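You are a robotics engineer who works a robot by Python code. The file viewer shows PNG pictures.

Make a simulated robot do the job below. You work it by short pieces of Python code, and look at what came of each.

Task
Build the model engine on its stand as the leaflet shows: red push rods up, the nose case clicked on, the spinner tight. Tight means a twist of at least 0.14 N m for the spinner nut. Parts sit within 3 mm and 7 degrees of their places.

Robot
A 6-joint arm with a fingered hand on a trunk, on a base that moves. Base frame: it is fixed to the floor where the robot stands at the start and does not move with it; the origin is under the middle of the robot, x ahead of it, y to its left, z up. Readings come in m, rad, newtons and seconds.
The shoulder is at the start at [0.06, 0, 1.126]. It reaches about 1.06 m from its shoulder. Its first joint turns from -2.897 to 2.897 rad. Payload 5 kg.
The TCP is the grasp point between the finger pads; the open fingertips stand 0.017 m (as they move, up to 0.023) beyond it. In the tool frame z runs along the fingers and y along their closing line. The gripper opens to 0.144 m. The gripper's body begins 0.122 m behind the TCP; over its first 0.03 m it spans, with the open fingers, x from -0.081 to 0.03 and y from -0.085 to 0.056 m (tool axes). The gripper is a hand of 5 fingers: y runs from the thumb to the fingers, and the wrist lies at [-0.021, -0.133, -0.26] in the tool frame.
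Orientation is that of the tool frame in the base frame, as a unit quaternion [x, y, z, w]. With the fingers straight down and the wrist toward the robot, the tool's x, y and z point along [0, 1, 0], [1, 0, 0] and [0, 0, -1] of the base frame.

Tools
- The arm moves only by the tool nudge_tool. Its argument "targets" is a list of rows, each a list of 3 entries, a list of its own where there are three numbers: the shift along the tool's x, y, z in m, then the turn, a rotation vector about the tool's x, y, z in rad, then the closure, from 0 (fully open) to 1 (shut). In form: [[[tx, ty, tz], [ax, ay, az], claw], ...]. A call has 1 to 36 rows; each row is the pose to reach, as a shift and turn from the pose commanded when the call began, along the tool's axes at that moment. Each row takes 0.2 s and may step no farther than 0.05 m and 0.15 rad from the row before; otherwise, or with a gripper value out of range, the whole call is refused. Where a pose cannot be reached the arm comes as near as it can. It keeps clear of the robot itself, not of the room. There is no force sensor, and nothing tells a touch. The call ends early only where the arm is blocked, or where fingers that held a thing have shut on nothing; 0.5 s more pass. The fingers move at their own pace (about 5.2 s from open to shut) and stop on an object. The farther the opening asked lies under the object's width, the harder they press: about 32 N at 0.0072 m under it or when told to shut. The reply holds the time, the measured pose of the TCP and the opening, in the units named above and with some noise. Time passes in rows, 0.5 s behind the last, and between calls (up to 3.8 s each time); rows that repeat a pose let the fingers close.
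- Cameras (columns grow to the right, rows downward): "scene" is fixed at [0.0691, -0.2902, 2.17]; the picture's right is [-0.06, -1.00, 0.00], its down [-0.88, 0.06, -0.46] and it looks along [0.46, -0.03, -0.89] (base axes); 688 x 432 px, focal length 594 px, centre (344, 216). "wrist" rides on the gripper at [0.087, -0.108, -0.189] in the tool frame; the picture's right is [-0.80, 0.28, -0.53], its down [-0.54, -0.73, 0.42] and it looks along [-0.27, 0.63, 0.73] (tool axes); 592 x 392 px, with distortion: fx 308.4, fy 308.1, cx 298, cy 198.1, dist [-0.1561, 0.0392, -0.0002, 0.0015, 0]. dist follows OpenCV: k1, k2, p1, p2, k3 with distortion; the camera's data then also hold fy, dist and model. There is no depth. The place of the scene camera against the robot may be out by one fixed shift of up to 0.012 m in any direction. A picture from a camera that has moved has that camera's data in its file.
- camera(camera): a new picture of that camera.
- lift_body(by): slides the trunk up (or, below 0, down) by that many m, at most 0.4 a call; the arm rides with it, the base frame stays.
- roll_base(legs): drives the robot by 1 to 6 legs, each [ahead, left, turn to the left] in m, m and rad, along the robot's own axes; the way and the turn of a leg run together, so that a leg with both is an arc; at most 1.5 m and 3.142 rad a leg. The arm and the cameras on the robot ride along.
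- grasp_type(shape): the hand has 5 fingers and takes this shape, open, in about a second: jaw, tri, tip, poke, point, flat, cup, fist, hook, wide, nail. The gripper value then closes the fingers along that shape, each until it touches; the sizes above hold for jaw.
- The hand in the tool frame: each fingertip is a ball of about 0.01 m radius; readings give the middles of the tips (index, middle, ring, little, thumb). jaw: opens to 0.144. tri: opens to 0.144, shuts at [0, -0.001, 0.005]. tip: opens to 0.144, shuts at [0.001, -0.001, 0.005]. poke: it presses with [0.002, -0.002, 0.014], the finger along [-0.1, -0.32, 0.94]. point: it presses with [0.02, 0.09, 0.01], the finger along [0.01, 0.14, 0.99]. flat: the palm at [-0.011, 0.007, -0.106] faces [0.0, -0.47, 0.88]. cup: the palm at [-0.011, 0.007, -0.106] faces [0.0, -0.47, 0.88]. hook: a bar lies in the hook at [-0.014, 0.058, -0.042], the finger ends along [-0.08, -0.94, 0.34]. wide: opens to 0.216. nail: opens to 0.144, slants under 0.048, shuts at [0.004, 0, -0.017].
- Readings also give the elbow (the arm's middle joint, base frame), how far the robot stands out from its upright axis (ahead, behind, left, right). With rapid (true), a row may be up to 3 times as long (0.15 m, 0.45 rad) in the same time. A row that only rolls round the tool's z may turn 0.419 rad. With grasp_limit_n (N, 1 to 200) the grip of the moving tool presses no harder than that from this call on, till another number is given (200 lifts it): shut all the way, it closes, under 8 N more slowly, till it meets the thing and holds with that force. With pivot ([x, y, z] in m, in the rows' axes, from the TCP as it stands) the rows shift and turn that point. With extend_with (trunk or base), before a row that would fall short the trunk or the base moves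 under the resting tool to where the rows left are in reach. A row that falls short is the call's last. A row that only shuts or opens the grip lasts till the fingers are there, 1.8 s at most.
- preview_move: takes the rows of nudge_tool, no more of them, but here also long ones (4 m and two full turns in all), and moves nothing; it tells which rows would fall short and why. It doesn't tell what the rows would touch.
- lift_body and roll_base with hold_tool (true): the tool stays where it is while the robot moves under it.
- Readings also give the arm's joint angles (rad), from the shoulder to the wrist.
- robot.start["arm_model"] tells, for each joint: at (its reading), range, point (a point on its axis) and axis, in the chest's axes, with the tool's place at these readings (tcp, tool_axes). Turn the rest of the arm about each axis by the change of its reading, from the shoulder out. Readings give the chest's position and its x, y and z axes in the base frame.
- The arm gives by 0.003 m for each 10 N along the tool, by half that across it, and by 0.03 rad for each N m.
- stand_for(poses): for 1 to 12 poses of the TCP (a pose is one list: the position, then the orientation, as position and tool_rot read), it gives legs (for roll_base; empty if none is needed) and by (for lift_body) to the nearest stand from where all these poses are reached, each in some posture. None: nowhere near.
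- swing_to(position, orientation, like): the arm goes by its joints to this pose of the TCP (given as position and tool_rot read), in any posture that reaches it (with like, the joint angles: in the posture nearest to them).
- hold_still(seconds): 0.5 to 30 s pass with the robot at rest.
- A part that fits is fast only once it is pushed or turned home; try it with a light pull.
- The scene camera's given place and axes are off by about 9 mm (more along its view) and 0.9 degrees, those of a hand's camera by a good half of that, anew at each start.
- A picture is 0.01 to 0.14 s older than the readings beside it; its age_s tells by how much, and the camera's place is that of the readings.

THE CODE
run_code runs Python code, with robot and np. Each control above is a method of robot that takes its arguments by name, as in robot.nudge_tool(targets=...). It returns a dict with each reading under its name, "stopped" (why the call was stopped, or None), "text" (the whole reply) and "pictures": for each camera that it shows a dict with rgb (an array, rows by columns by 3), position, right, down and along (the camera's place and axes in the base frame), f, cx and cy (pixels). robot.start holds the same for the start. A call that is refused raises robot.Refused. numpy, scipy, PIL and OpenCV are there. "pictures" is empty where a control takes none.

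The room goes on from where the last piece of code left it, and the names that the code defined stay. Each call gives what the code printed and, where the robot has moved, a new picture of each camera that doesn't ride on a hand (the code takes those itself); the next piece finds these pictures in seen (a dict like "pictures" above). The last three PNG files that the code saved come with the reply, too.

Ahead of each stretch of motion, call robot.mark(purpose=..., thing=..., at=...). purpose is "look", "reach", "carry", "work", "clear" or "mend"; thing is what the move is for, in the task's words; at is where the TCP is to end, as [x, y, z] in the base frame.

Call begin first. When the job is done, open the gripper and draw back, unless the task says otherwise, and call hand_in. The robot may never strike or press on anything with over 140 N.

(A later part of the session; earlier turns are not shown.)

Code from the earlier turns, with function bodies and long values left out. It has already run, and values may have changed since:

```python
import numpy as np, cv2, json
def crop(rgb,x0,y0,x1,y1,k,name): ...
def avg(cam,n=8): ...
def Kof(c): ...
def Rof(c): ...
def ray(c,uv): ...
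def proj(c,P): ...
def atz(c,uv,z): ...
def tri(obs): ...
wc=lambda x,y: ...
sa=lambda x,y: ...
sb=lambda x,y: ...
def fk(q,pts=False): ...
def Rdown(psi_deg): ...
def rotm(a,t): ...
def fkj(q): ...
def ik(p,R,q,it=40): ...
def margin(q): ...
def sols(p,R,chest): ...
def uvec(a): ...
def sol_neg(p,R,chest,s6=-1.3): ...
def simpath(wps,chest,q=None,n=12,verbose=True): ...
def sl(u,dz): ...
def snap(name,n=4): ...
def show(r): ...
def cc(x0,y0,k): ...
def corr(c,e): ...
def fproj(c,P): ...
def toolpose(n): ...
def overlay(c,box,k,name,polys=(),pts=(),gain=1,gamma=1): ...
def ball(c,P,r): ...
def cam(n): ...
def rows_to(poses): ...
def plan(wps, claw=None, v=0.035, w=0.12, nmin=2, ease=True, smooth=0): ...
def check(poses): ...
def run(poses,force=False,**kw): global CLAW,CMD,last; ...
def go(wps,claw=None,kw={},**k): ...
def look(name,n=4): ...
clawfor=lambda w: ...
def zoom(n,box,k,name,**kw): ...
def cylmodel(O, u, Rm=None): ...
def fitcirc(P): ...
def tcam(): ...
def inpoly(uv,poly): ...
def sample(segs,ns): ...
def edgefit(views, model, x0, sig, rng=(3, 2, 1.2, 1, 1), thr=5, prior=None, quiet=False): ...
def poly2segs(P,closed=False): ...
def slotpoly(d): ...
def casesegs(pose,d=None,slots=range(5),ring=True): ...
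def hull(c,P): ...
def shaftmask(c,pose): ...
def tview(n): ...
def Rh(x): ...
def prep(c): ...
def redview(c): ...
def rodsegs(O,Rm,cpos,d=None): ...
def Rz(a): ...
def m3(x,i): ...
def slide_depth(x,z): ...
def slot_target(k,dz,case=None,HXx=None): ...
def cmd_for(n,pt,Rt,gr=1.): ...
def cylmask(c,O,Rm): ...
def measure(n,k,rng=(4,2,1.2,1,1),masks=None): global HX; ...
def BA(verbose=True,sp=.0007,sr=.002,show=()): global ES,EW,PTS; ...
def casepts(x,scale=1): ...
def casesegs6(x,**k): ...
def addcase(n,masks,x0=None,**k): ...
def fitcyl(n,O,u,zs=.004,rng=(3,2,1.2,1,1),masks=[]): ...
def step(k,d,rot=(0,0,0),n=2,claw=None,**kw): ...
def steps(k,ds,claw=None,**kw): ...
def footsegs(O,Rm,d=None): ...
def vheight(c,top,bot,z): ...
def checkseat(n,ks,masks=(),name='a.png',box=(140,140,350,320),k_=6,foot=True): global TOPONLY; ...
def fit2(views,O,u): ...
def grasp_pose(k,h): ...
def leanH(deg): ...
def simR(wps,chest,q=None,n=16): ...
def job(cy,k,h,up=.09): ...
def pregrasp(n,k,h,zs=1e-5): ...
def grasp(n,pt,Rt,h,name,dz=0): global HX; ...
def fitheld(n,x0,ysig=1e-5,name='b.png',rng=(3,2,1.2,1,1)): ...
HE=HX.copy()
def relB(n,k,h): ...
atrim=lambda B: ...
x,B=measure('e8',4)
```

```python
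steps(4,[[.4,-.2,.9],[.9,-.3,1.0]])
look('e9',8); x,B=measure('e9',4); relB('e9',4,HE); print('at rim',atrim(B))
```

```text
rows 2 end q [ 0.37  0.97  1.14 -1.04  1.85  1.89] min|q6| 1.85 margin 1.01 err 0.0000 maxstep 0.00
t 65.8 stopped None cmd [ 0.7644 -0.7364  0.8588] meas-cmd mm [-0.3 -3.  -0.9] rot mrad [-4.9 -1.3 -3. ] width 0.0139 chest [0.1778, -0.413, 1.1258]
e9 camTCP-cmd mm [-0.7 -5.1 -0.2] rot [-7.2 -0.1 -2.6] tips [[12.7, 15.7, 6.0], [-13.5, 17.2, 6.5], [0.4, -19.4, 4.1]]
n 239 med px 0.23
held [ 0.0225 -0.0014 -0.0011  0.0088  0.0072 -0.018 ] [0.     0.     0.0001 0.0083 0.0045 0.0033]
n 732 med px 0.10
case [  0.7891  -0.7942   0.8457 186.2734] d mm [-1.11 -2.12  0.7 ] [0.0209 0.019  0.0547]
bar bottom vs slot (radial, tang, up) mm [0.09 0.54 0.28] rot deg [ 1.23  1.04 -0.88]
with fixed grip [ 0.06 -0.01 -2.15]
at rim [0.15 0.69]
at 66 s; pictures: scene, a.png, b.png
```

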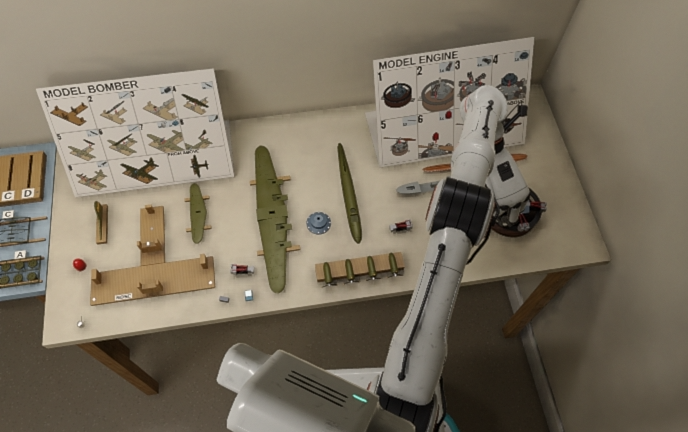

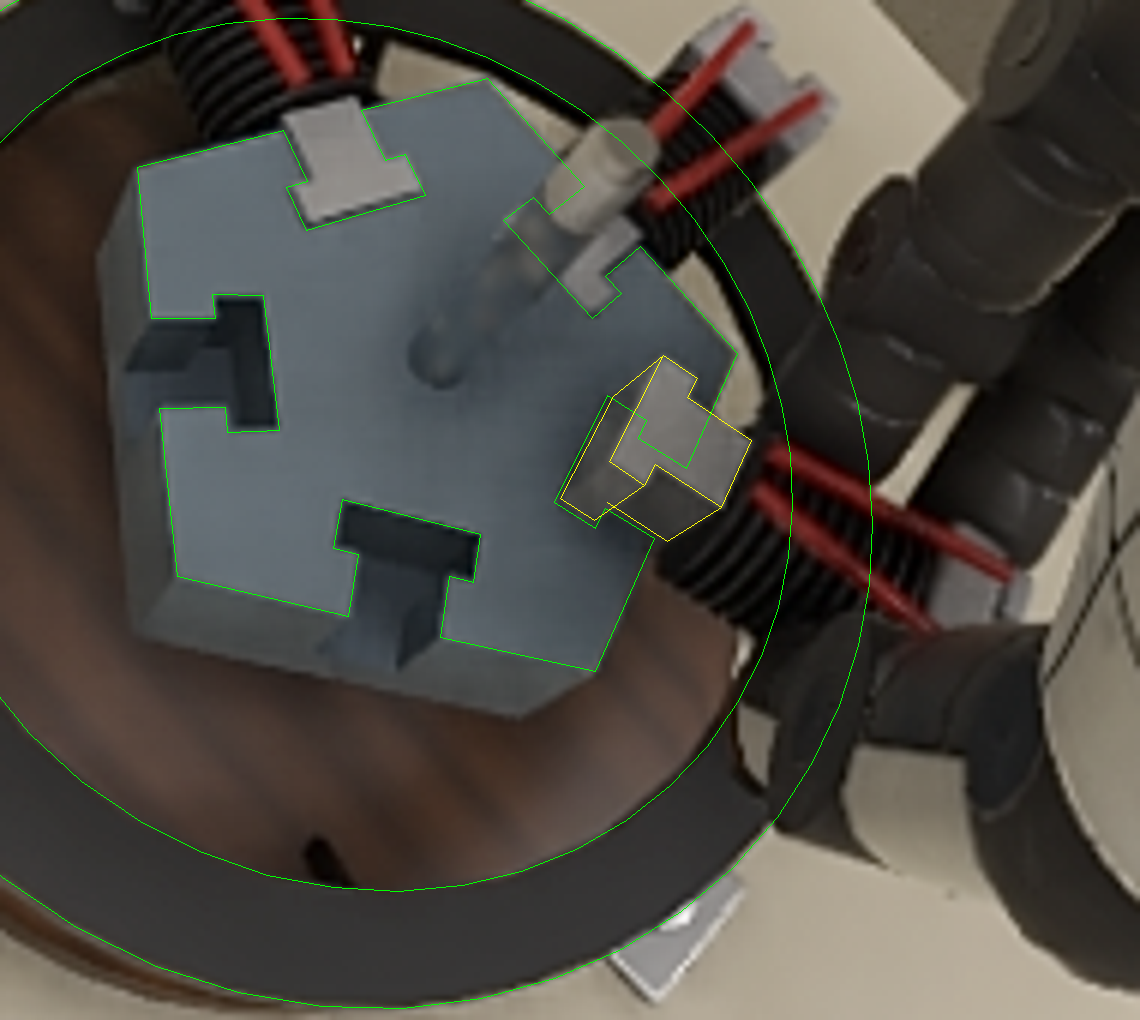

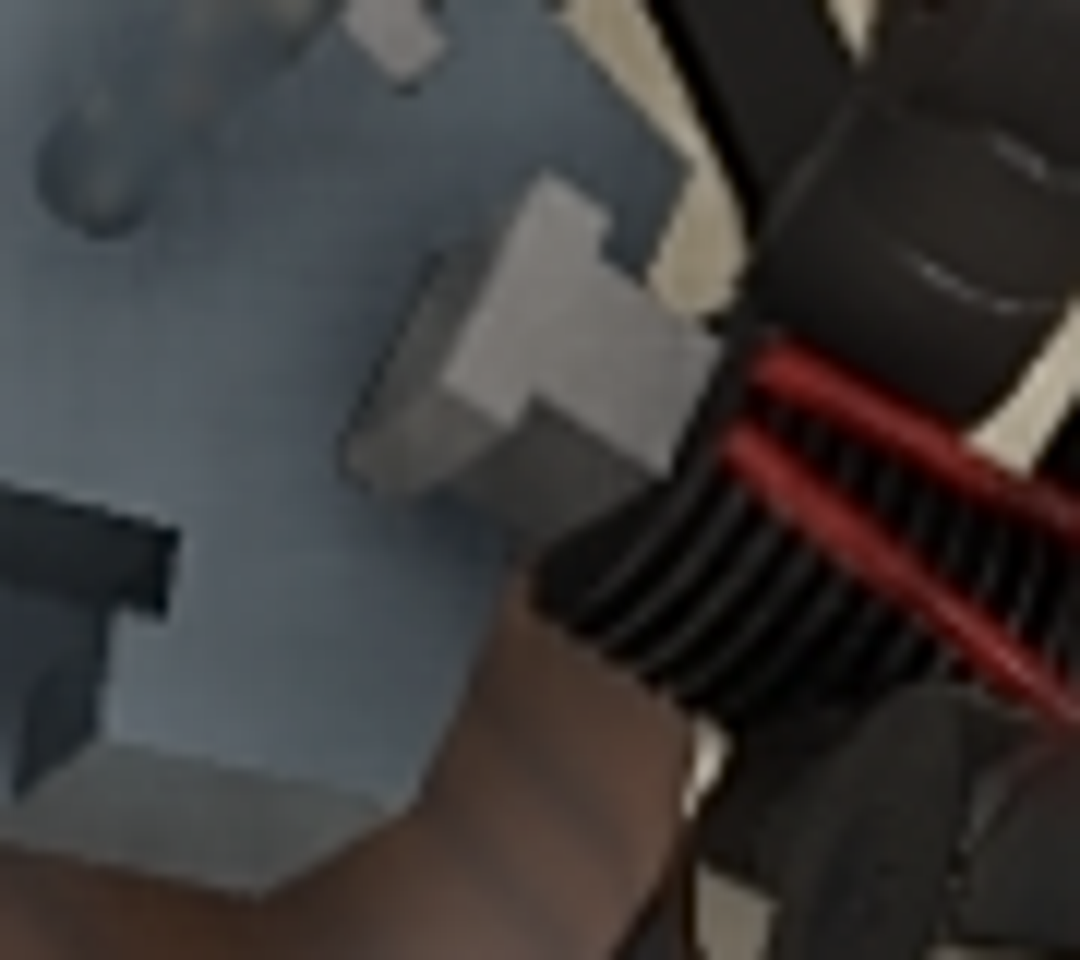

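```python
steps(4,[[0,-.4,0],[0,-.8,0]])
look('e10',8); x,B=measure('e10',4); relB('e10',4,HE); print('at rim',atrim(B))
```

```text
rows 2 end q [ 0.37  0.97  1.14 -1.04  1.85  1.89] min|q6| 1.85 margin 1.01 err 0.0000 maxstep 0.01
t 66.5 stopped None cmd [ 0.7651 -0.7361  0.8588] meas-cmd mm [-2.1 -2.9 -1. ] rot mrad [-5.5  1.4 -3. ] width 0.0138 chest [0.1778, -0.413, 1.1258]
e10 camTCP-cmd mm [-0.8 -4.9  0.7] rot [-4.7  0.6 -2.1] tips [[12.7, 15.7, 6.0], [-12.6, 16.5, 6.0], [-0.5, -21.5, 3.7]]
n 250 med px 0.26
held [ 0.0225 -0.0014  0.0001 -0.0091  0.0197 -0.0343] [0.     0.     0.0001 0.0065 0.0053 0.0036]
n 721 med px 0.10
case [  0.7898  -0.7937   0.846  186.3032] d mm [-0.39 -1.61  1.04] [0.0208 0.0191 0.0564]
bar bottom vs slot (radial, tang, up) mm [-0.05  0.51 -0.15] rot deg [ 0.17  1.62 -1.81]
with fixed grip [ 0.12  0.   -1.6 ]
at rim [-0.08  0.43]
at 67 s; pictures: scene, a.png, b.png
```

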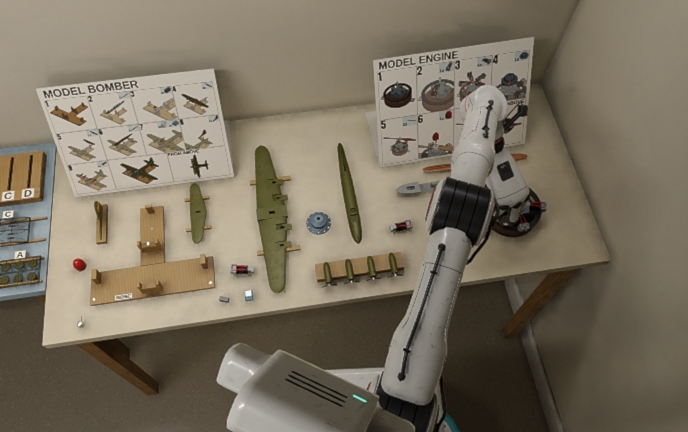

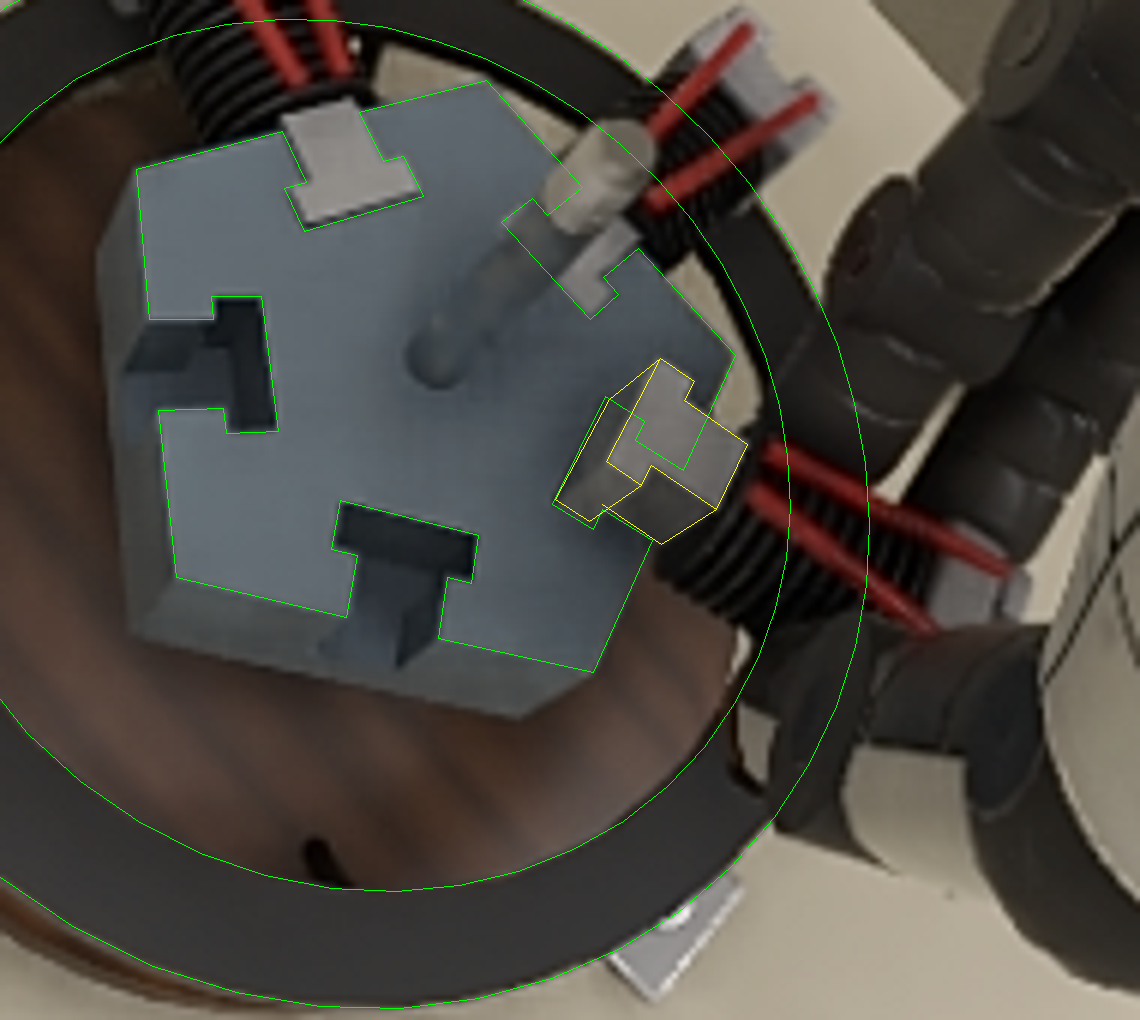

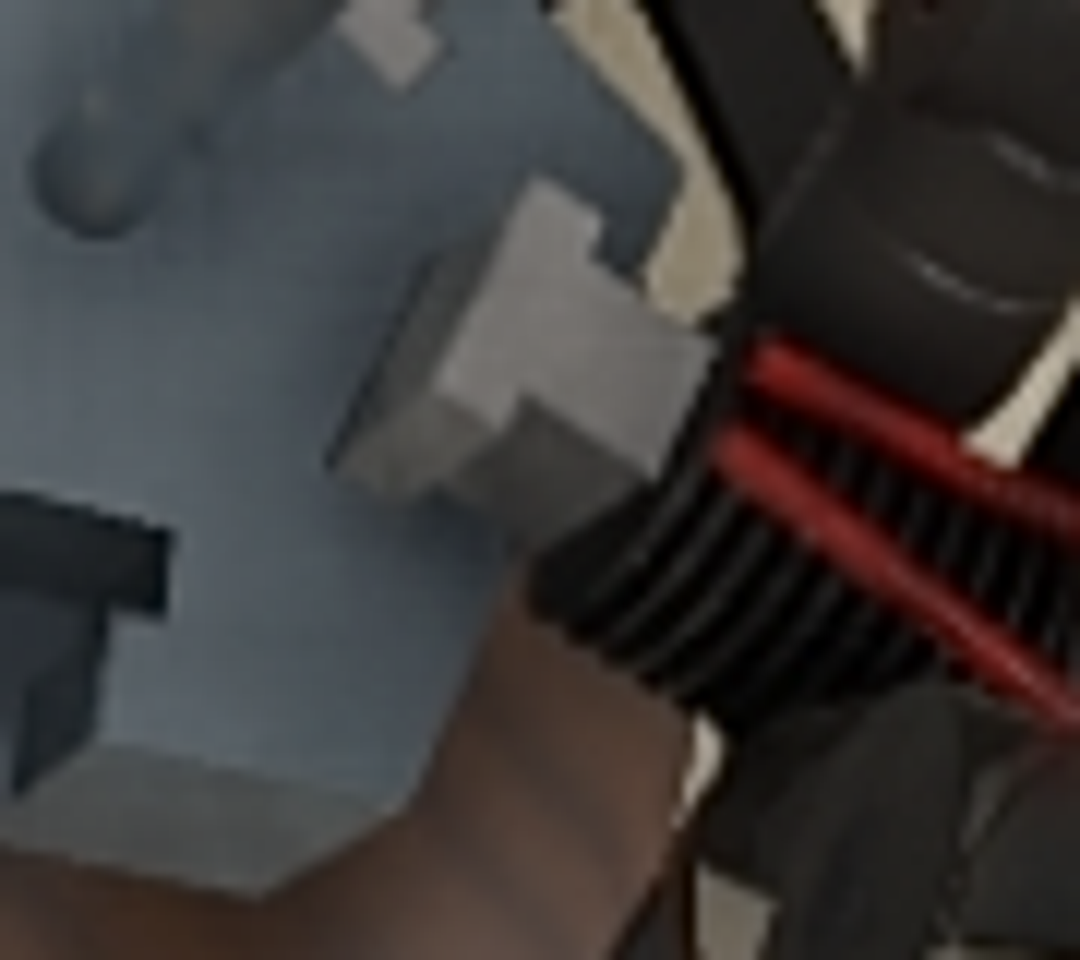

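```python
steps(4,[[0,-.4,-.2],[0,-.6,-.4]])
look('e11',8); x,B=measure('e11',4); relB('e11',4,HE); print('at rim',atrim(B))
```

```text
rows 2 end q [ 0.36  0.97  1.13 -1.04  1.85  1.89] min|q6| 1.85 margin 1.01 err 0.0000 maxstep 0.00
t 67.3 stopped None cmd [ 0.7656 -0.7358  0.8584] meas-cmd mm [-2.3 -2.8  0.6] rot mrad [-5.5  1.4 -4.1] width 0.0138 chest [0.1777, -0.413, 1.1258]
e11 camTCP-cmd mm [-0.4 -2.7  0.8] rot [-5.9  0.6 -3.9] tips [[11.7, 16.9, 6.0], [-12.6, 16.5, 6.0], [-0.5, -21.5, 3.7]]
n 245 med px 0.19
held [ 0.0227 -0.0014 -0.0007 -0.0214  0.0315 -0.043 ] [0.     0.     0.0001 0.0059 0.0047 0.0033]
n 723 med px 0.10
case [  0.7903  -0.7917   0.8455 186.3918] d mm [0.07 0.4  0.53] [0.021  0.0191 0.0553]
bar bottom vs slot (radial, tang, up) mm [-0.13 -0.17  0.94] rot deg [-0.5   2.36 -2.49]
with fixed grip [ 0.35 -0.61 -1.39]
at rim [0.08 0.35]
at 67 s; pictures: scene, a.png, b.png
```

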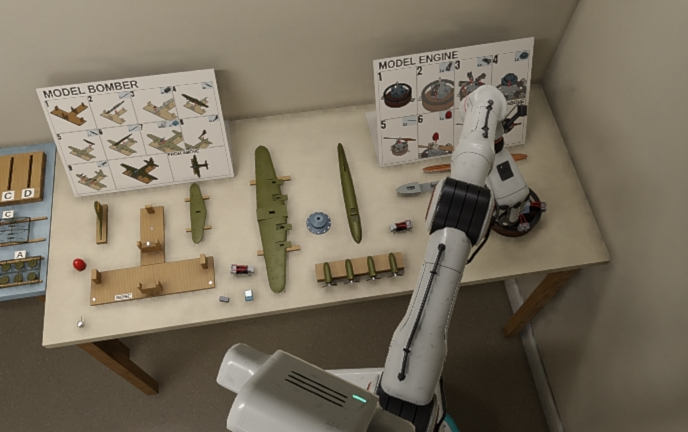

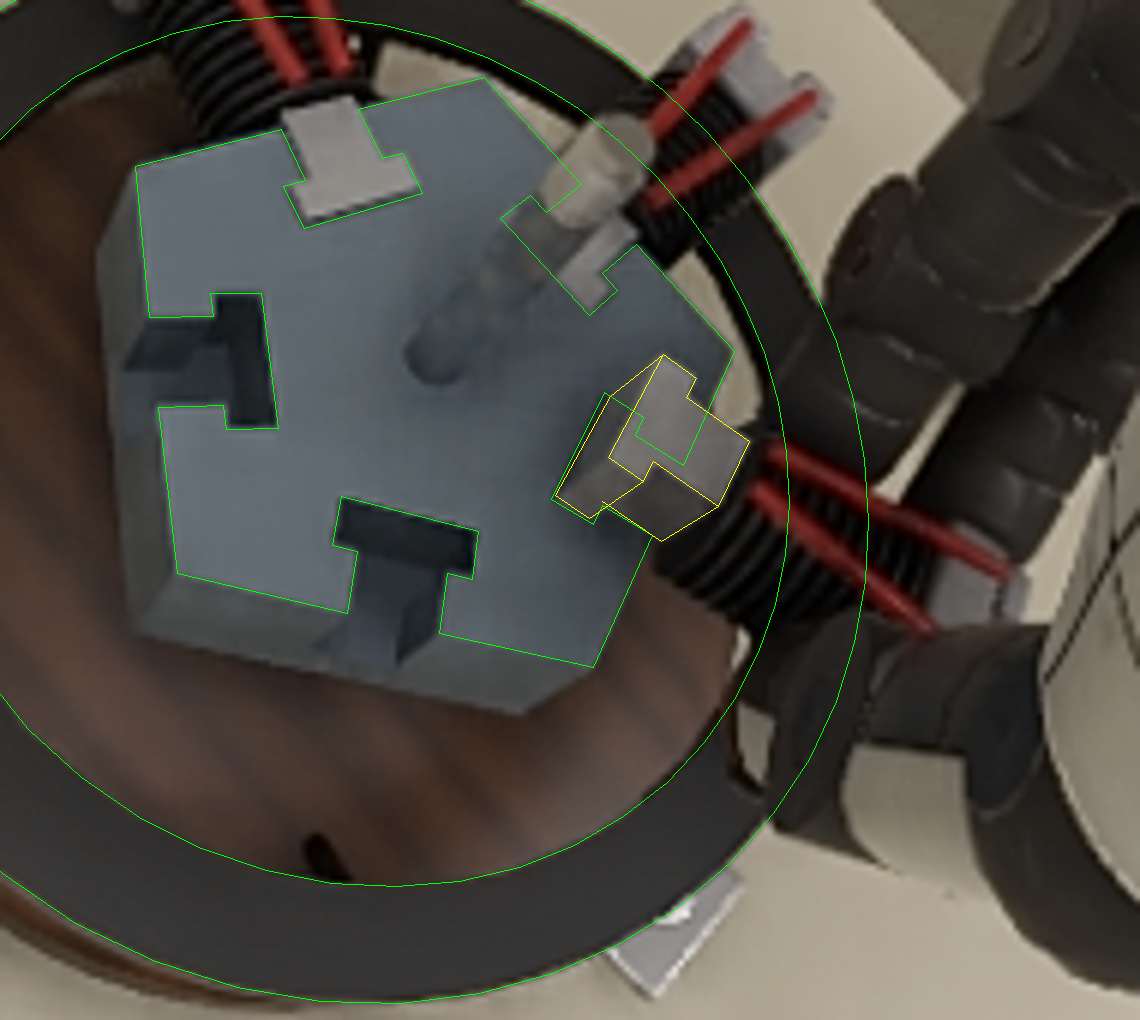

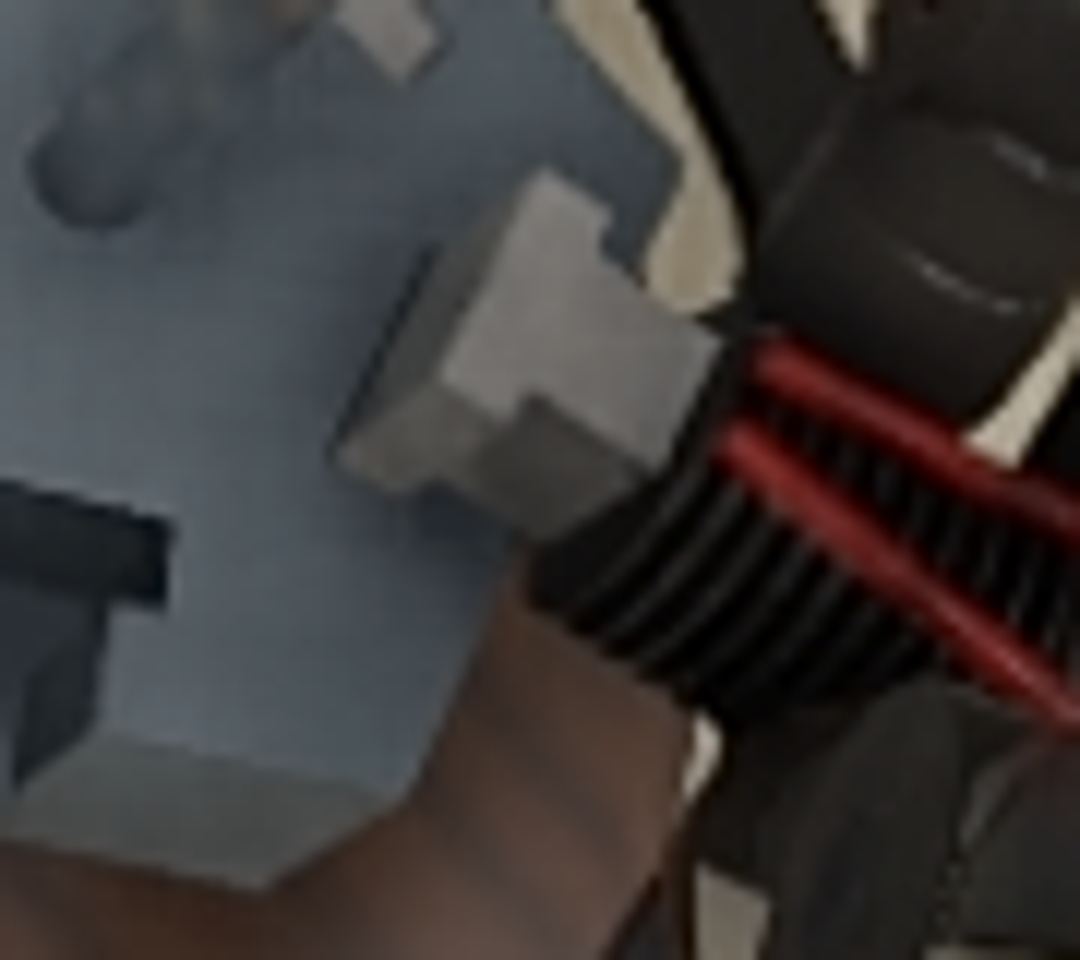

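```python
step(4,[0,0,0],(0,-1.6,1.7),n=3)
look('e12',8); x,B=measure('e12',4); relB('e12',4,HE); print('at rim',atrim(B))
```

```text
rows 3 end q [ 0.37  0.97  1.13 -1.04  1.86  1.84] min|q6| 1.85 margin 1.00 err 0.0001 maxstep 0.02
t 68.1 stopped None cmd [ 0.7649 -0.7366  0.8594] meas-cmd mm [-1.  -2.7 -0.1] rot mrad [-5.5 -0.1 -3.3] width 0.0138 chest [0.1777, -0.413, 1.1257]
e12 camTCP-cmd mm [-0.8 -4.1 -0. ] rot [-6.   1.6 -3.6] tips [[11.7, 16.9, 6.0], [-12.6, 16.5, 6.0], [-0.5, -21.5, 3.7]]
n 245 med px 0.19
held [ 0.0229 -0.0014 -0.0007 -0.021   0.026  -0.0477] [0.     0.     0.0001 0.0062 0.0045 0.0032]
n 737 med px 0.19
case [  0.7894  -0.7939   0.8441 186.4494] d mm [-0.81 -1.78 -0.87] [0.0226 0.0196 0.0589]
bar bottom vs slot (radial, tang, up) mm [ 0.25 -0.83  1.43] rot deg [-0.42  0.41 -1.11]
with fixed grip [ 0.93 -1.31 -0.82]
at rim [ 0.58 -0.05]
at 68 s; pictures: scene, a.png, b.png
```

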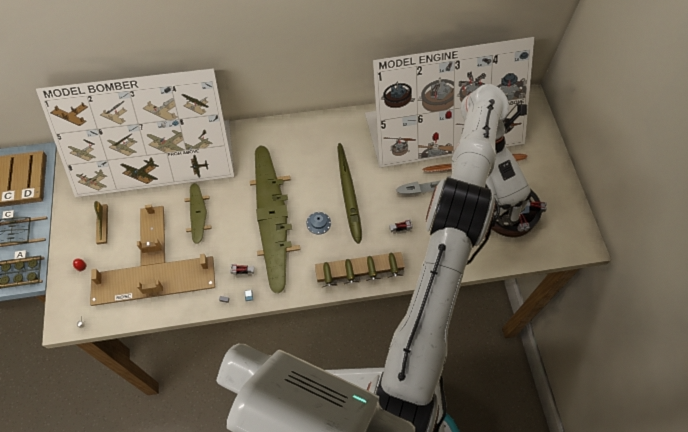

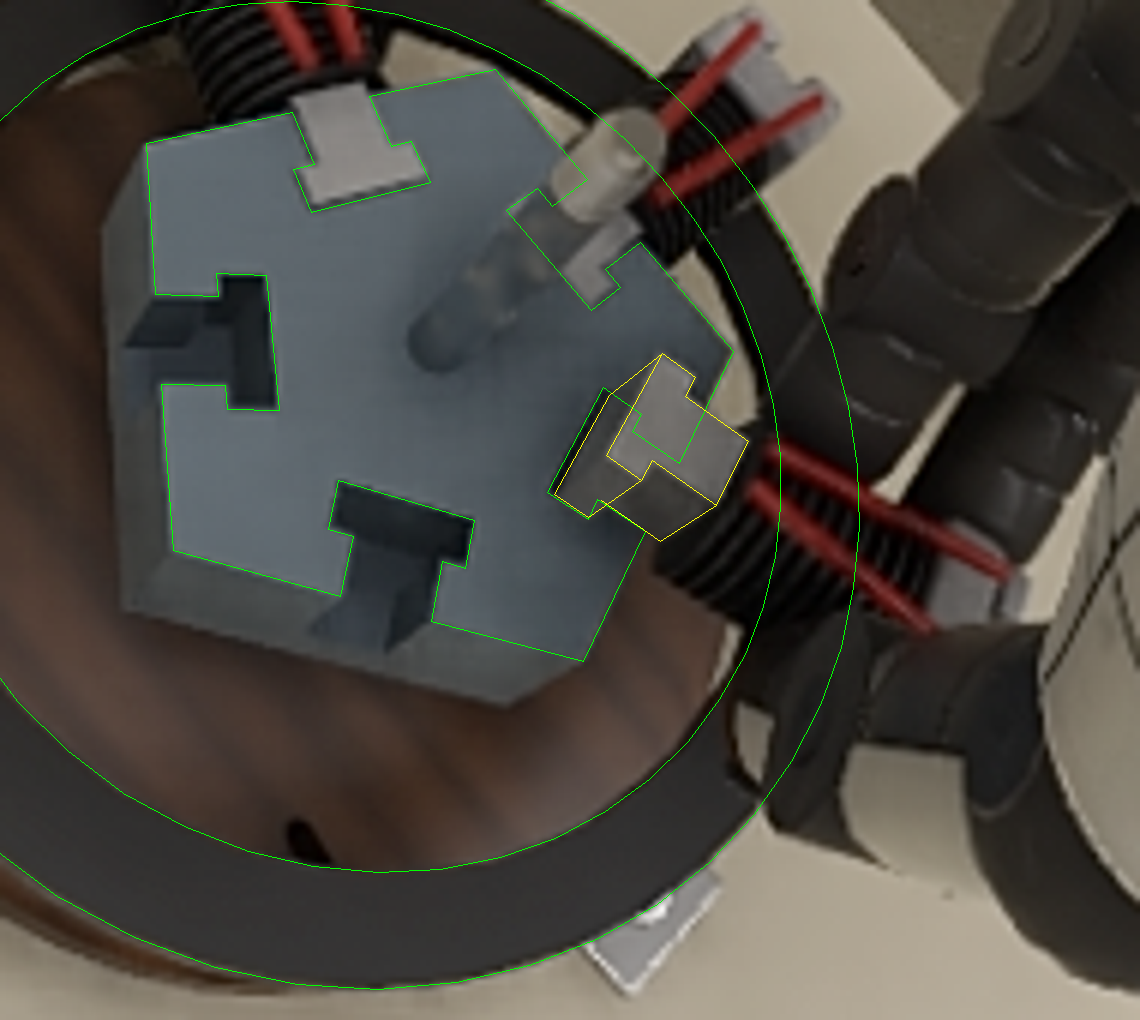

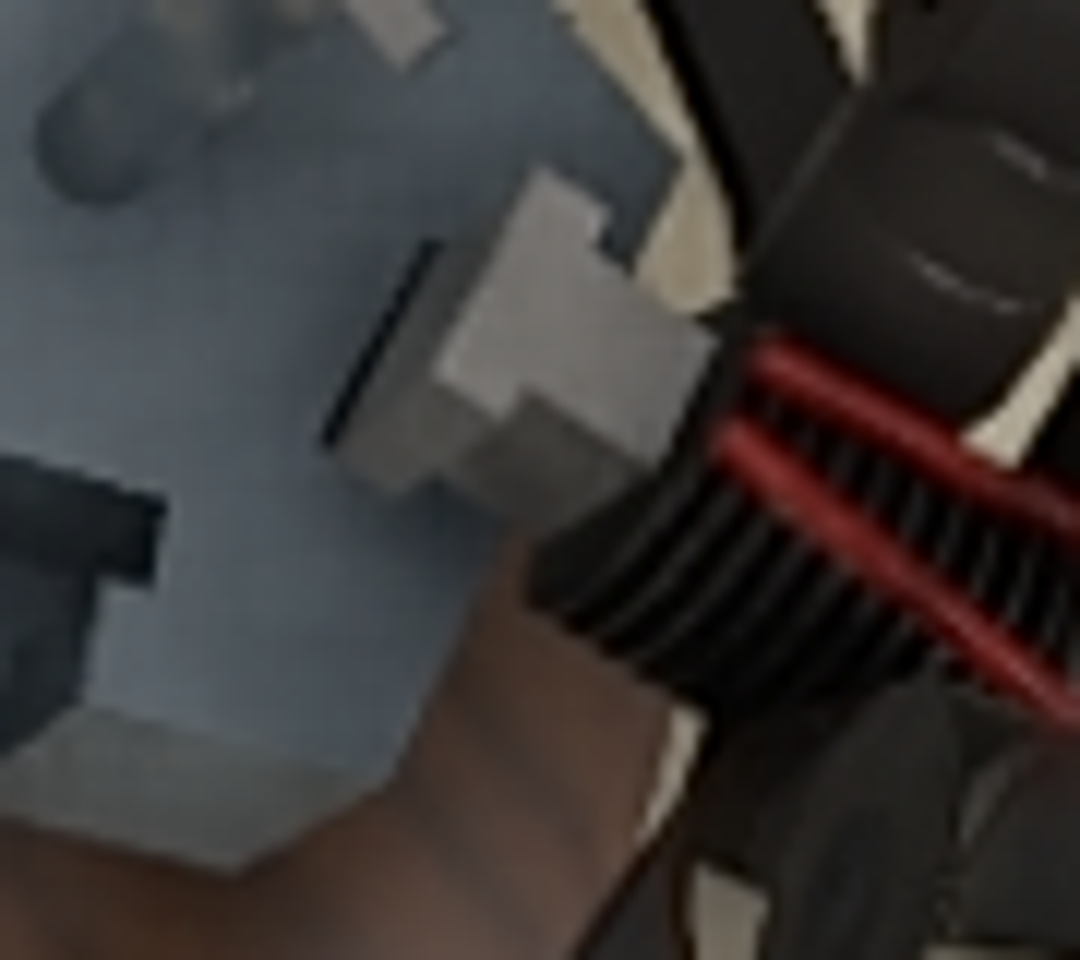

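```python
step(4,[-.4,.3,-1.2],(0,-.3,1.1),n=3)
look('e13',8); x,B=measure('e13',4); print('at rim',atrim(B))
```

```text
rows 3 end q [ 0.37  0.97  1.13 -1.04  1.85  1.83] min|q6| 1.85 margin 0.99 err 0.0000 maxstep 0.01
t 69.0 stopped None cmd [ 0.7642 -0.7375  0.8584] meas-cmd mm [-2.  -2.   1.4] rot mrad [-8.7  3.6 -5.3] width 0.0139 chest [0.1777, -0.413, 1.1258]
e13 camTCP-cmd mm [-0.8 -2.4  0.7] rot [-6.2  5.1 -5. ] tips [[12.2, 16.4, 5.6], [-10.5, 16.5, 5.3], [-0.5, -21.5, 3.7]]
n 222 med px 0.19
held [ 0.0228 -0.0014 -0.0013 -0.0133  0.0463 -0.0516] [0.     0.     0.0001 0.0061 0.0048 0.0034]
n 737 med px 0.10
case [  0.789   -0.7928   0.8446 186.517 ] d mm [-1.16 -0.72 -0.39] [0.0215 0.0188 0.0554]
bar bottom vs slot (radial, tang, up) mm [ 0.13 -0.95  1.29] rot deg [ 0.19  1.21 -0.37]
at rim [ 0.43 -0.24]
at 69 s; pictures: scene, a.png, b.png
```

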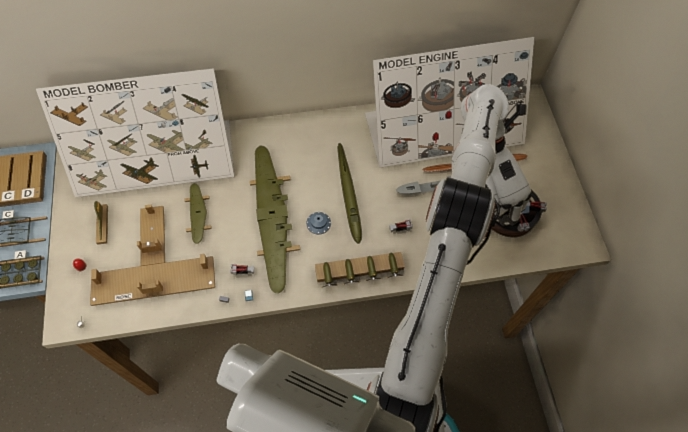

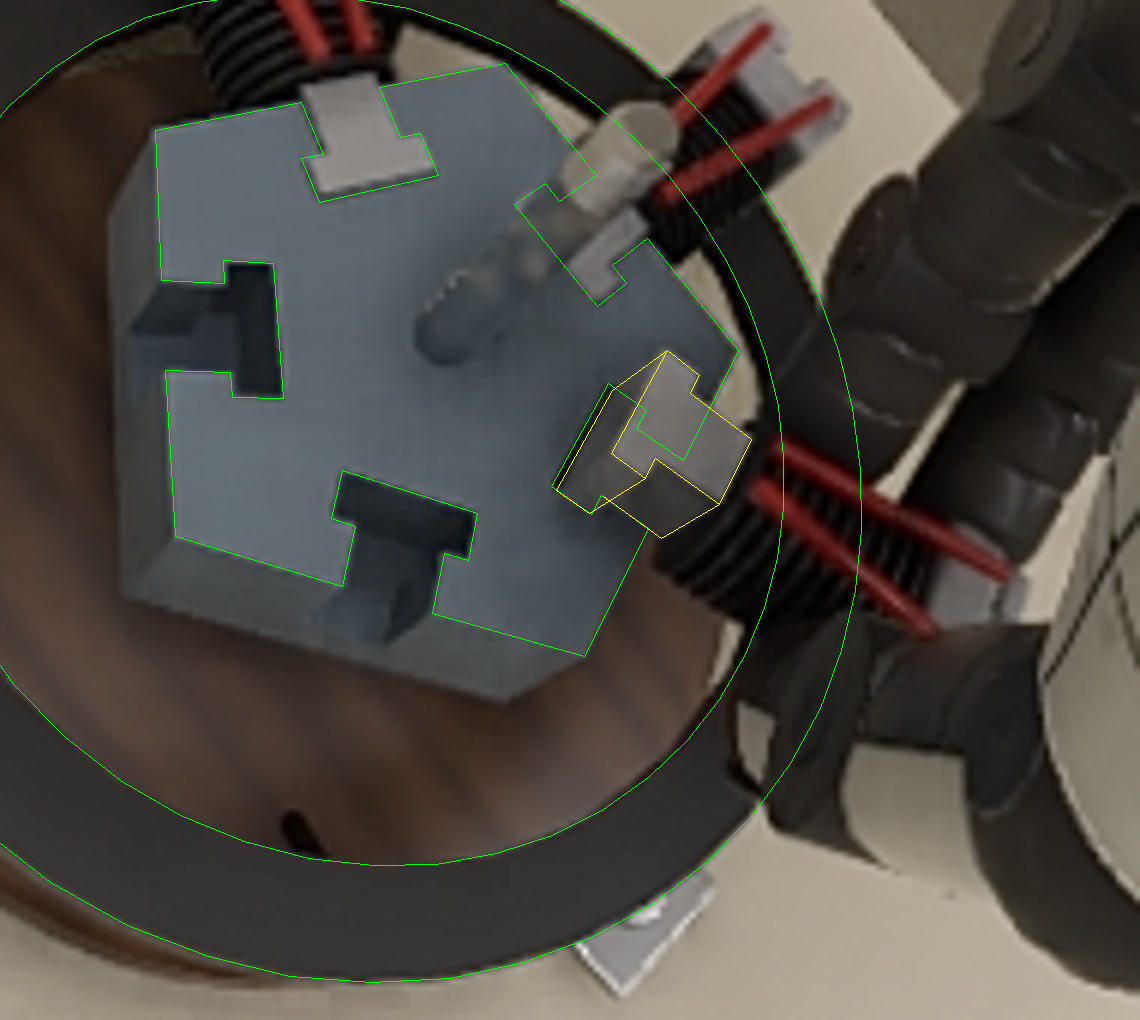

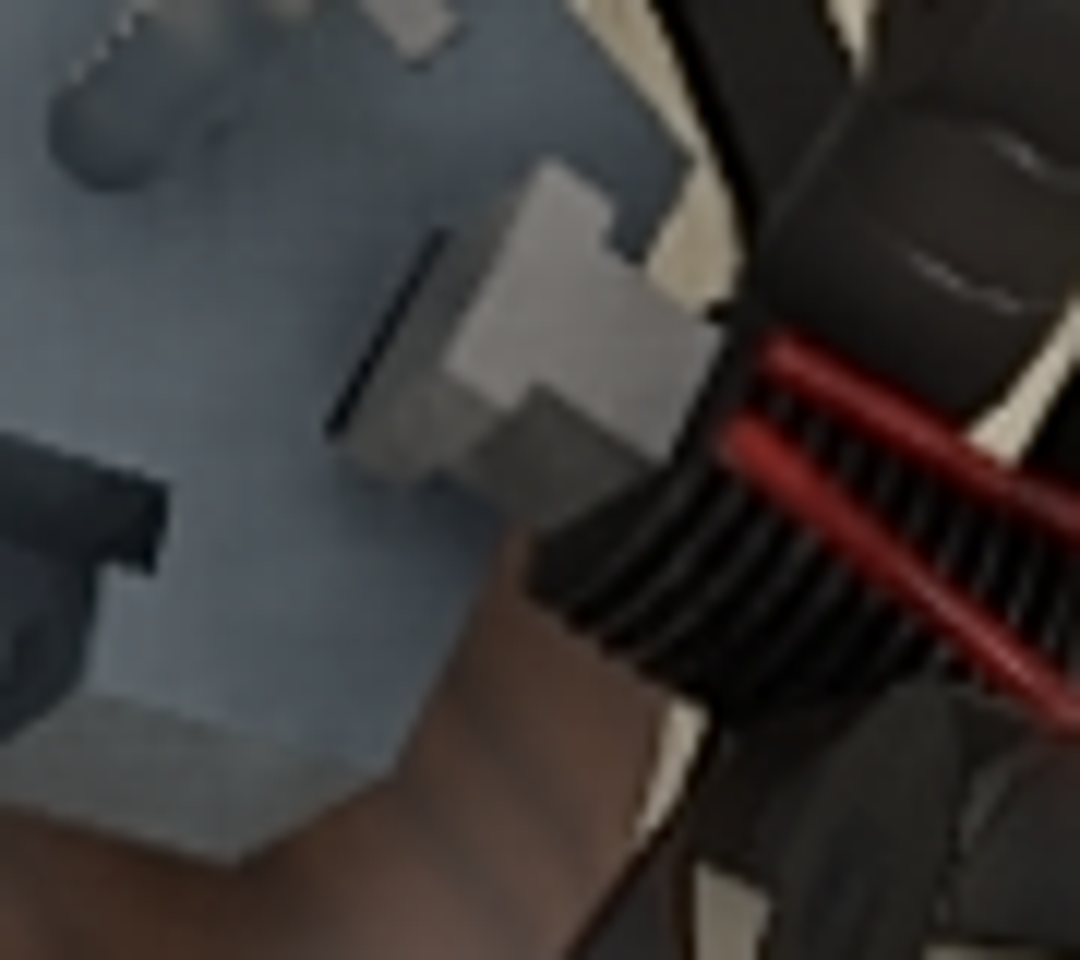

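```python
steps(4,[[-.15,.05,-.5],[-.25,.1,-1.1],[-.25,.1,-1.8]])
look('e14',8); x,B=measure('e14',4); print('at rim',atrim(B))
```

```text
rows 3 end q [ 0.37  0.97  1.13 -1.04  1.85  1.83] min|q6| 1.85 margin 1.00 err 0.0001 maxstep 0.01
t 69.9 stopped None cmd [ 0.7642 -0.7378  0.8566] meas-cmd mm [-1.  -2.8  1.3] rot mrad [-8.7  3.7 -8.1] width 0.0139 chest [0.1779, -0.4135, 1.1247]
e14 camTCP-cmd mm [-0.5 -2.7  0.7] rot [-5.7  3.9 -7.8] tips [[12.4, 16.4, 6.3], [-10.5, 16.5, 5.3], [-0.5, -21.5, 3.7]]
n 215 med px 0.19
held [ 0.0226 -0.0014 -0.0014 -0.0147  0.065  -0.0417] [0.     0.     0.0001 0.0062 0.0051 0.0035]
n 732 med px 0.10
case [  0.7896  -0.7926   0.8437 186.2595] d mm [-0.6  -0.49 -1.29] [0.0218 0.0189 0.0561]
bar bottom vs slot (radial, tang, up) mm [-0.64 -0.34  0.69] rot deg [0.01 2.27 0.3 ]
at rim [-0.48  0.04]
at 70 s; pictures: scene, a.png, b.png
```

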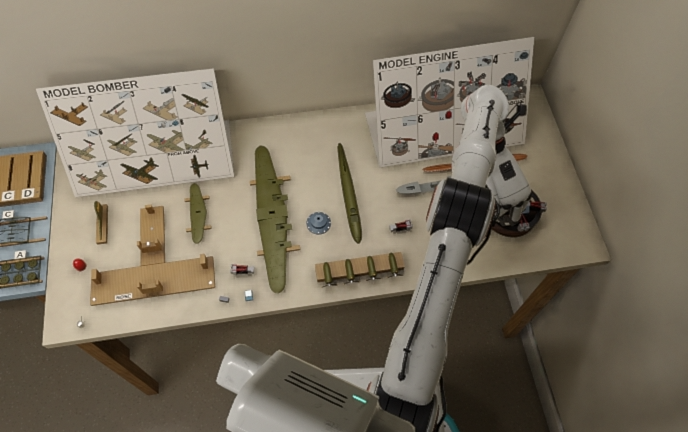

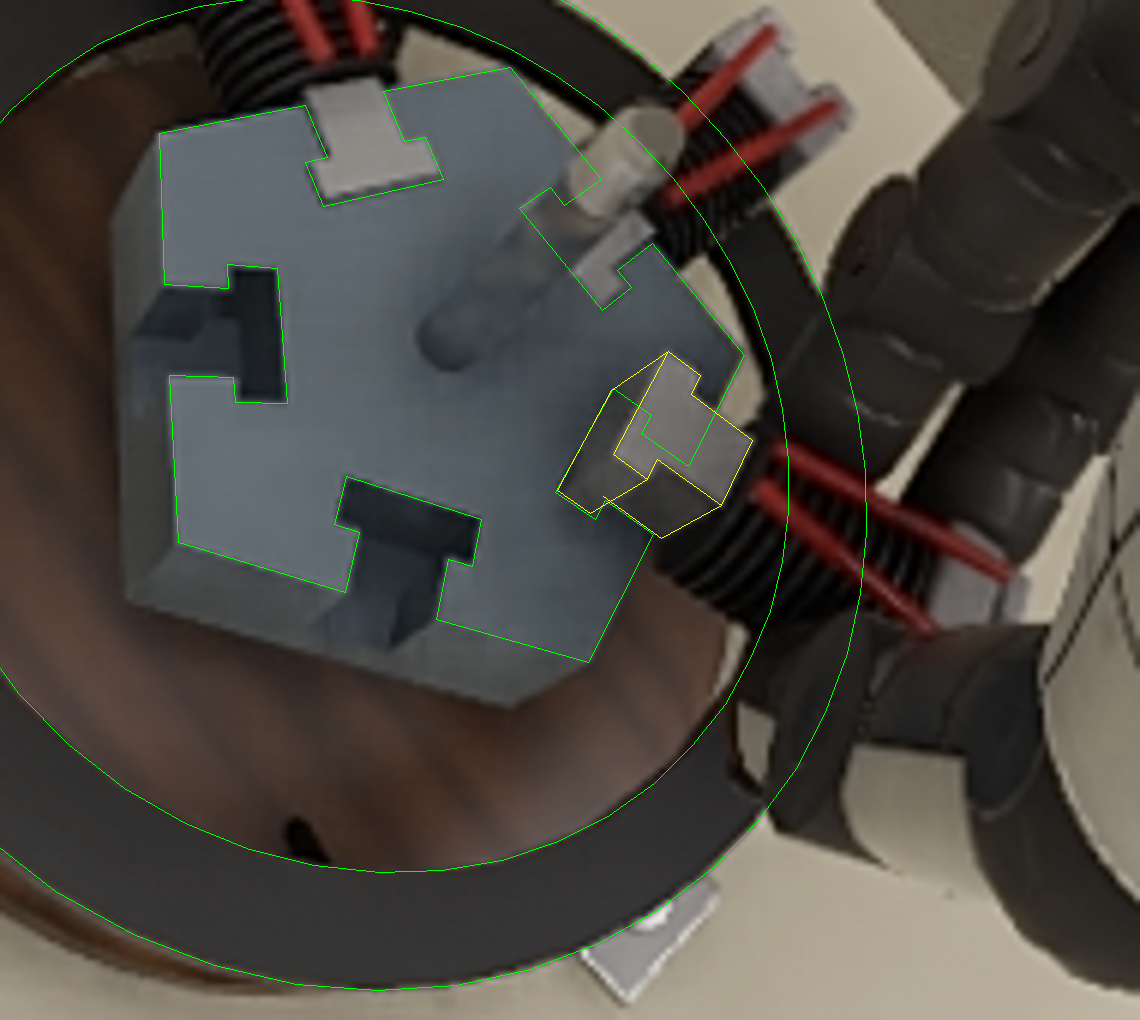

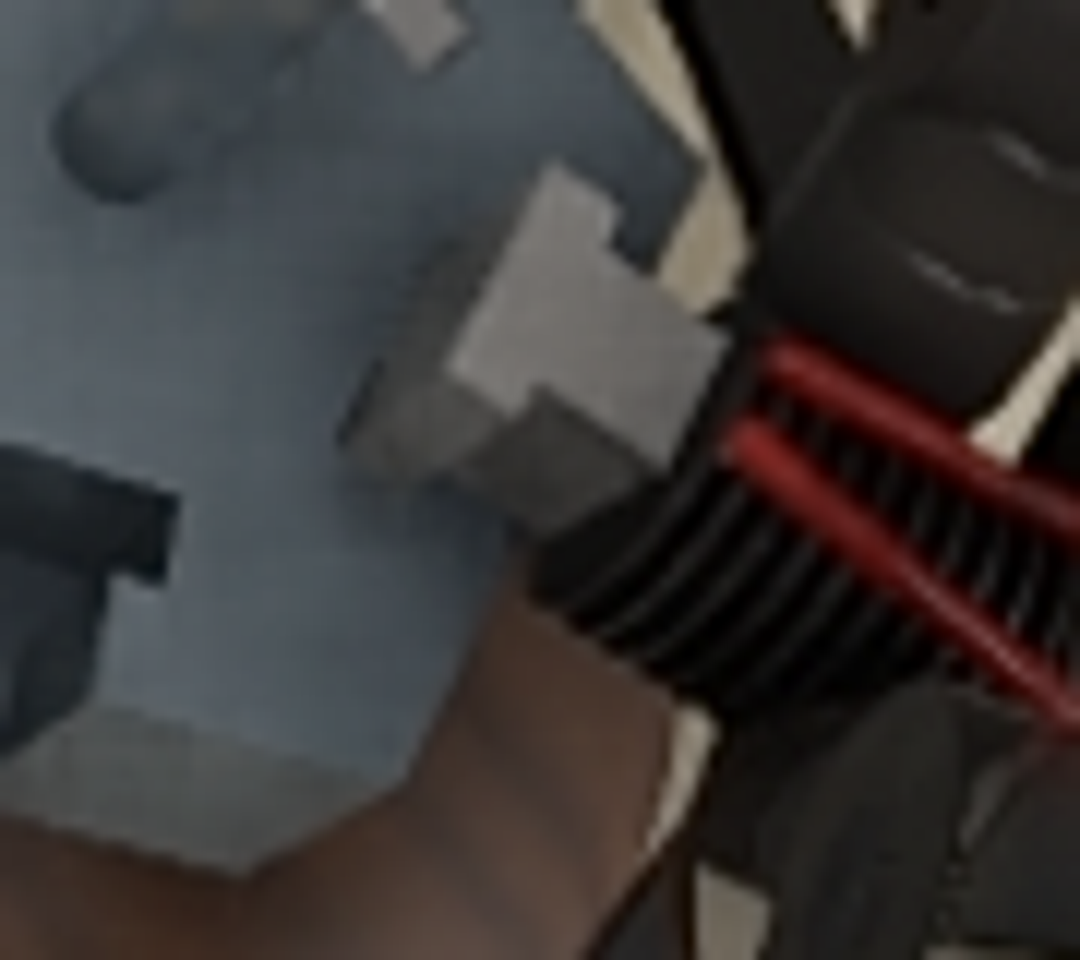

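```python
step(4,[.4,0,-.5],(0,-1.8,0),n=3)
look('e15',8); x,B=measure('e15',4); print('at rim',atrim(B))
```

```text
rows 3 end q [ 0.38  0.99  1.1  -1.05  1.89  1.78] min|q6| 1.86 margin 0.98 err 0.0001 maxstep 0.02
t 70.7 stopped None cmd [ 0.7642 -0.7378  0.8572] meas-cmd mm [-0.8 -3.1  1.2] rot mrad [-8.2 -3.5 -8.3] width 0.014 chest [0.178, -0.4134, 1.1247]
e15 camTCP-cmd mm [-0.2 -4.   1.4] rot [-9.2 -3.3 -5.3] tips [[12.4, 16.4, 6.3], [-10.5, 16.5, 5.3], [-0.5, -21.5, 3.7]]
n 198 med px 0.19
held [ 0.0227 -0.0014 -0.0023 -0.043   0.0531 -0.0159] [0.     0.     0.0001 0.0075 0.0068 0.0046]
n 732 med px 0.10
case [  0.7902  -0.7932   0.8447 186.5257] d mm [ 0.04 -1.13 -0.27] [0.0219 0.0185 0.056 ]
bar bottom vs slot (radial, tang, up) mm [-0.73 -0.73  0.88] rot deg [-1.95  0.11  1.6 ]
at rim [-0.53 -0.25]
at 71 s; pictures: scene, a.png, b.png
```

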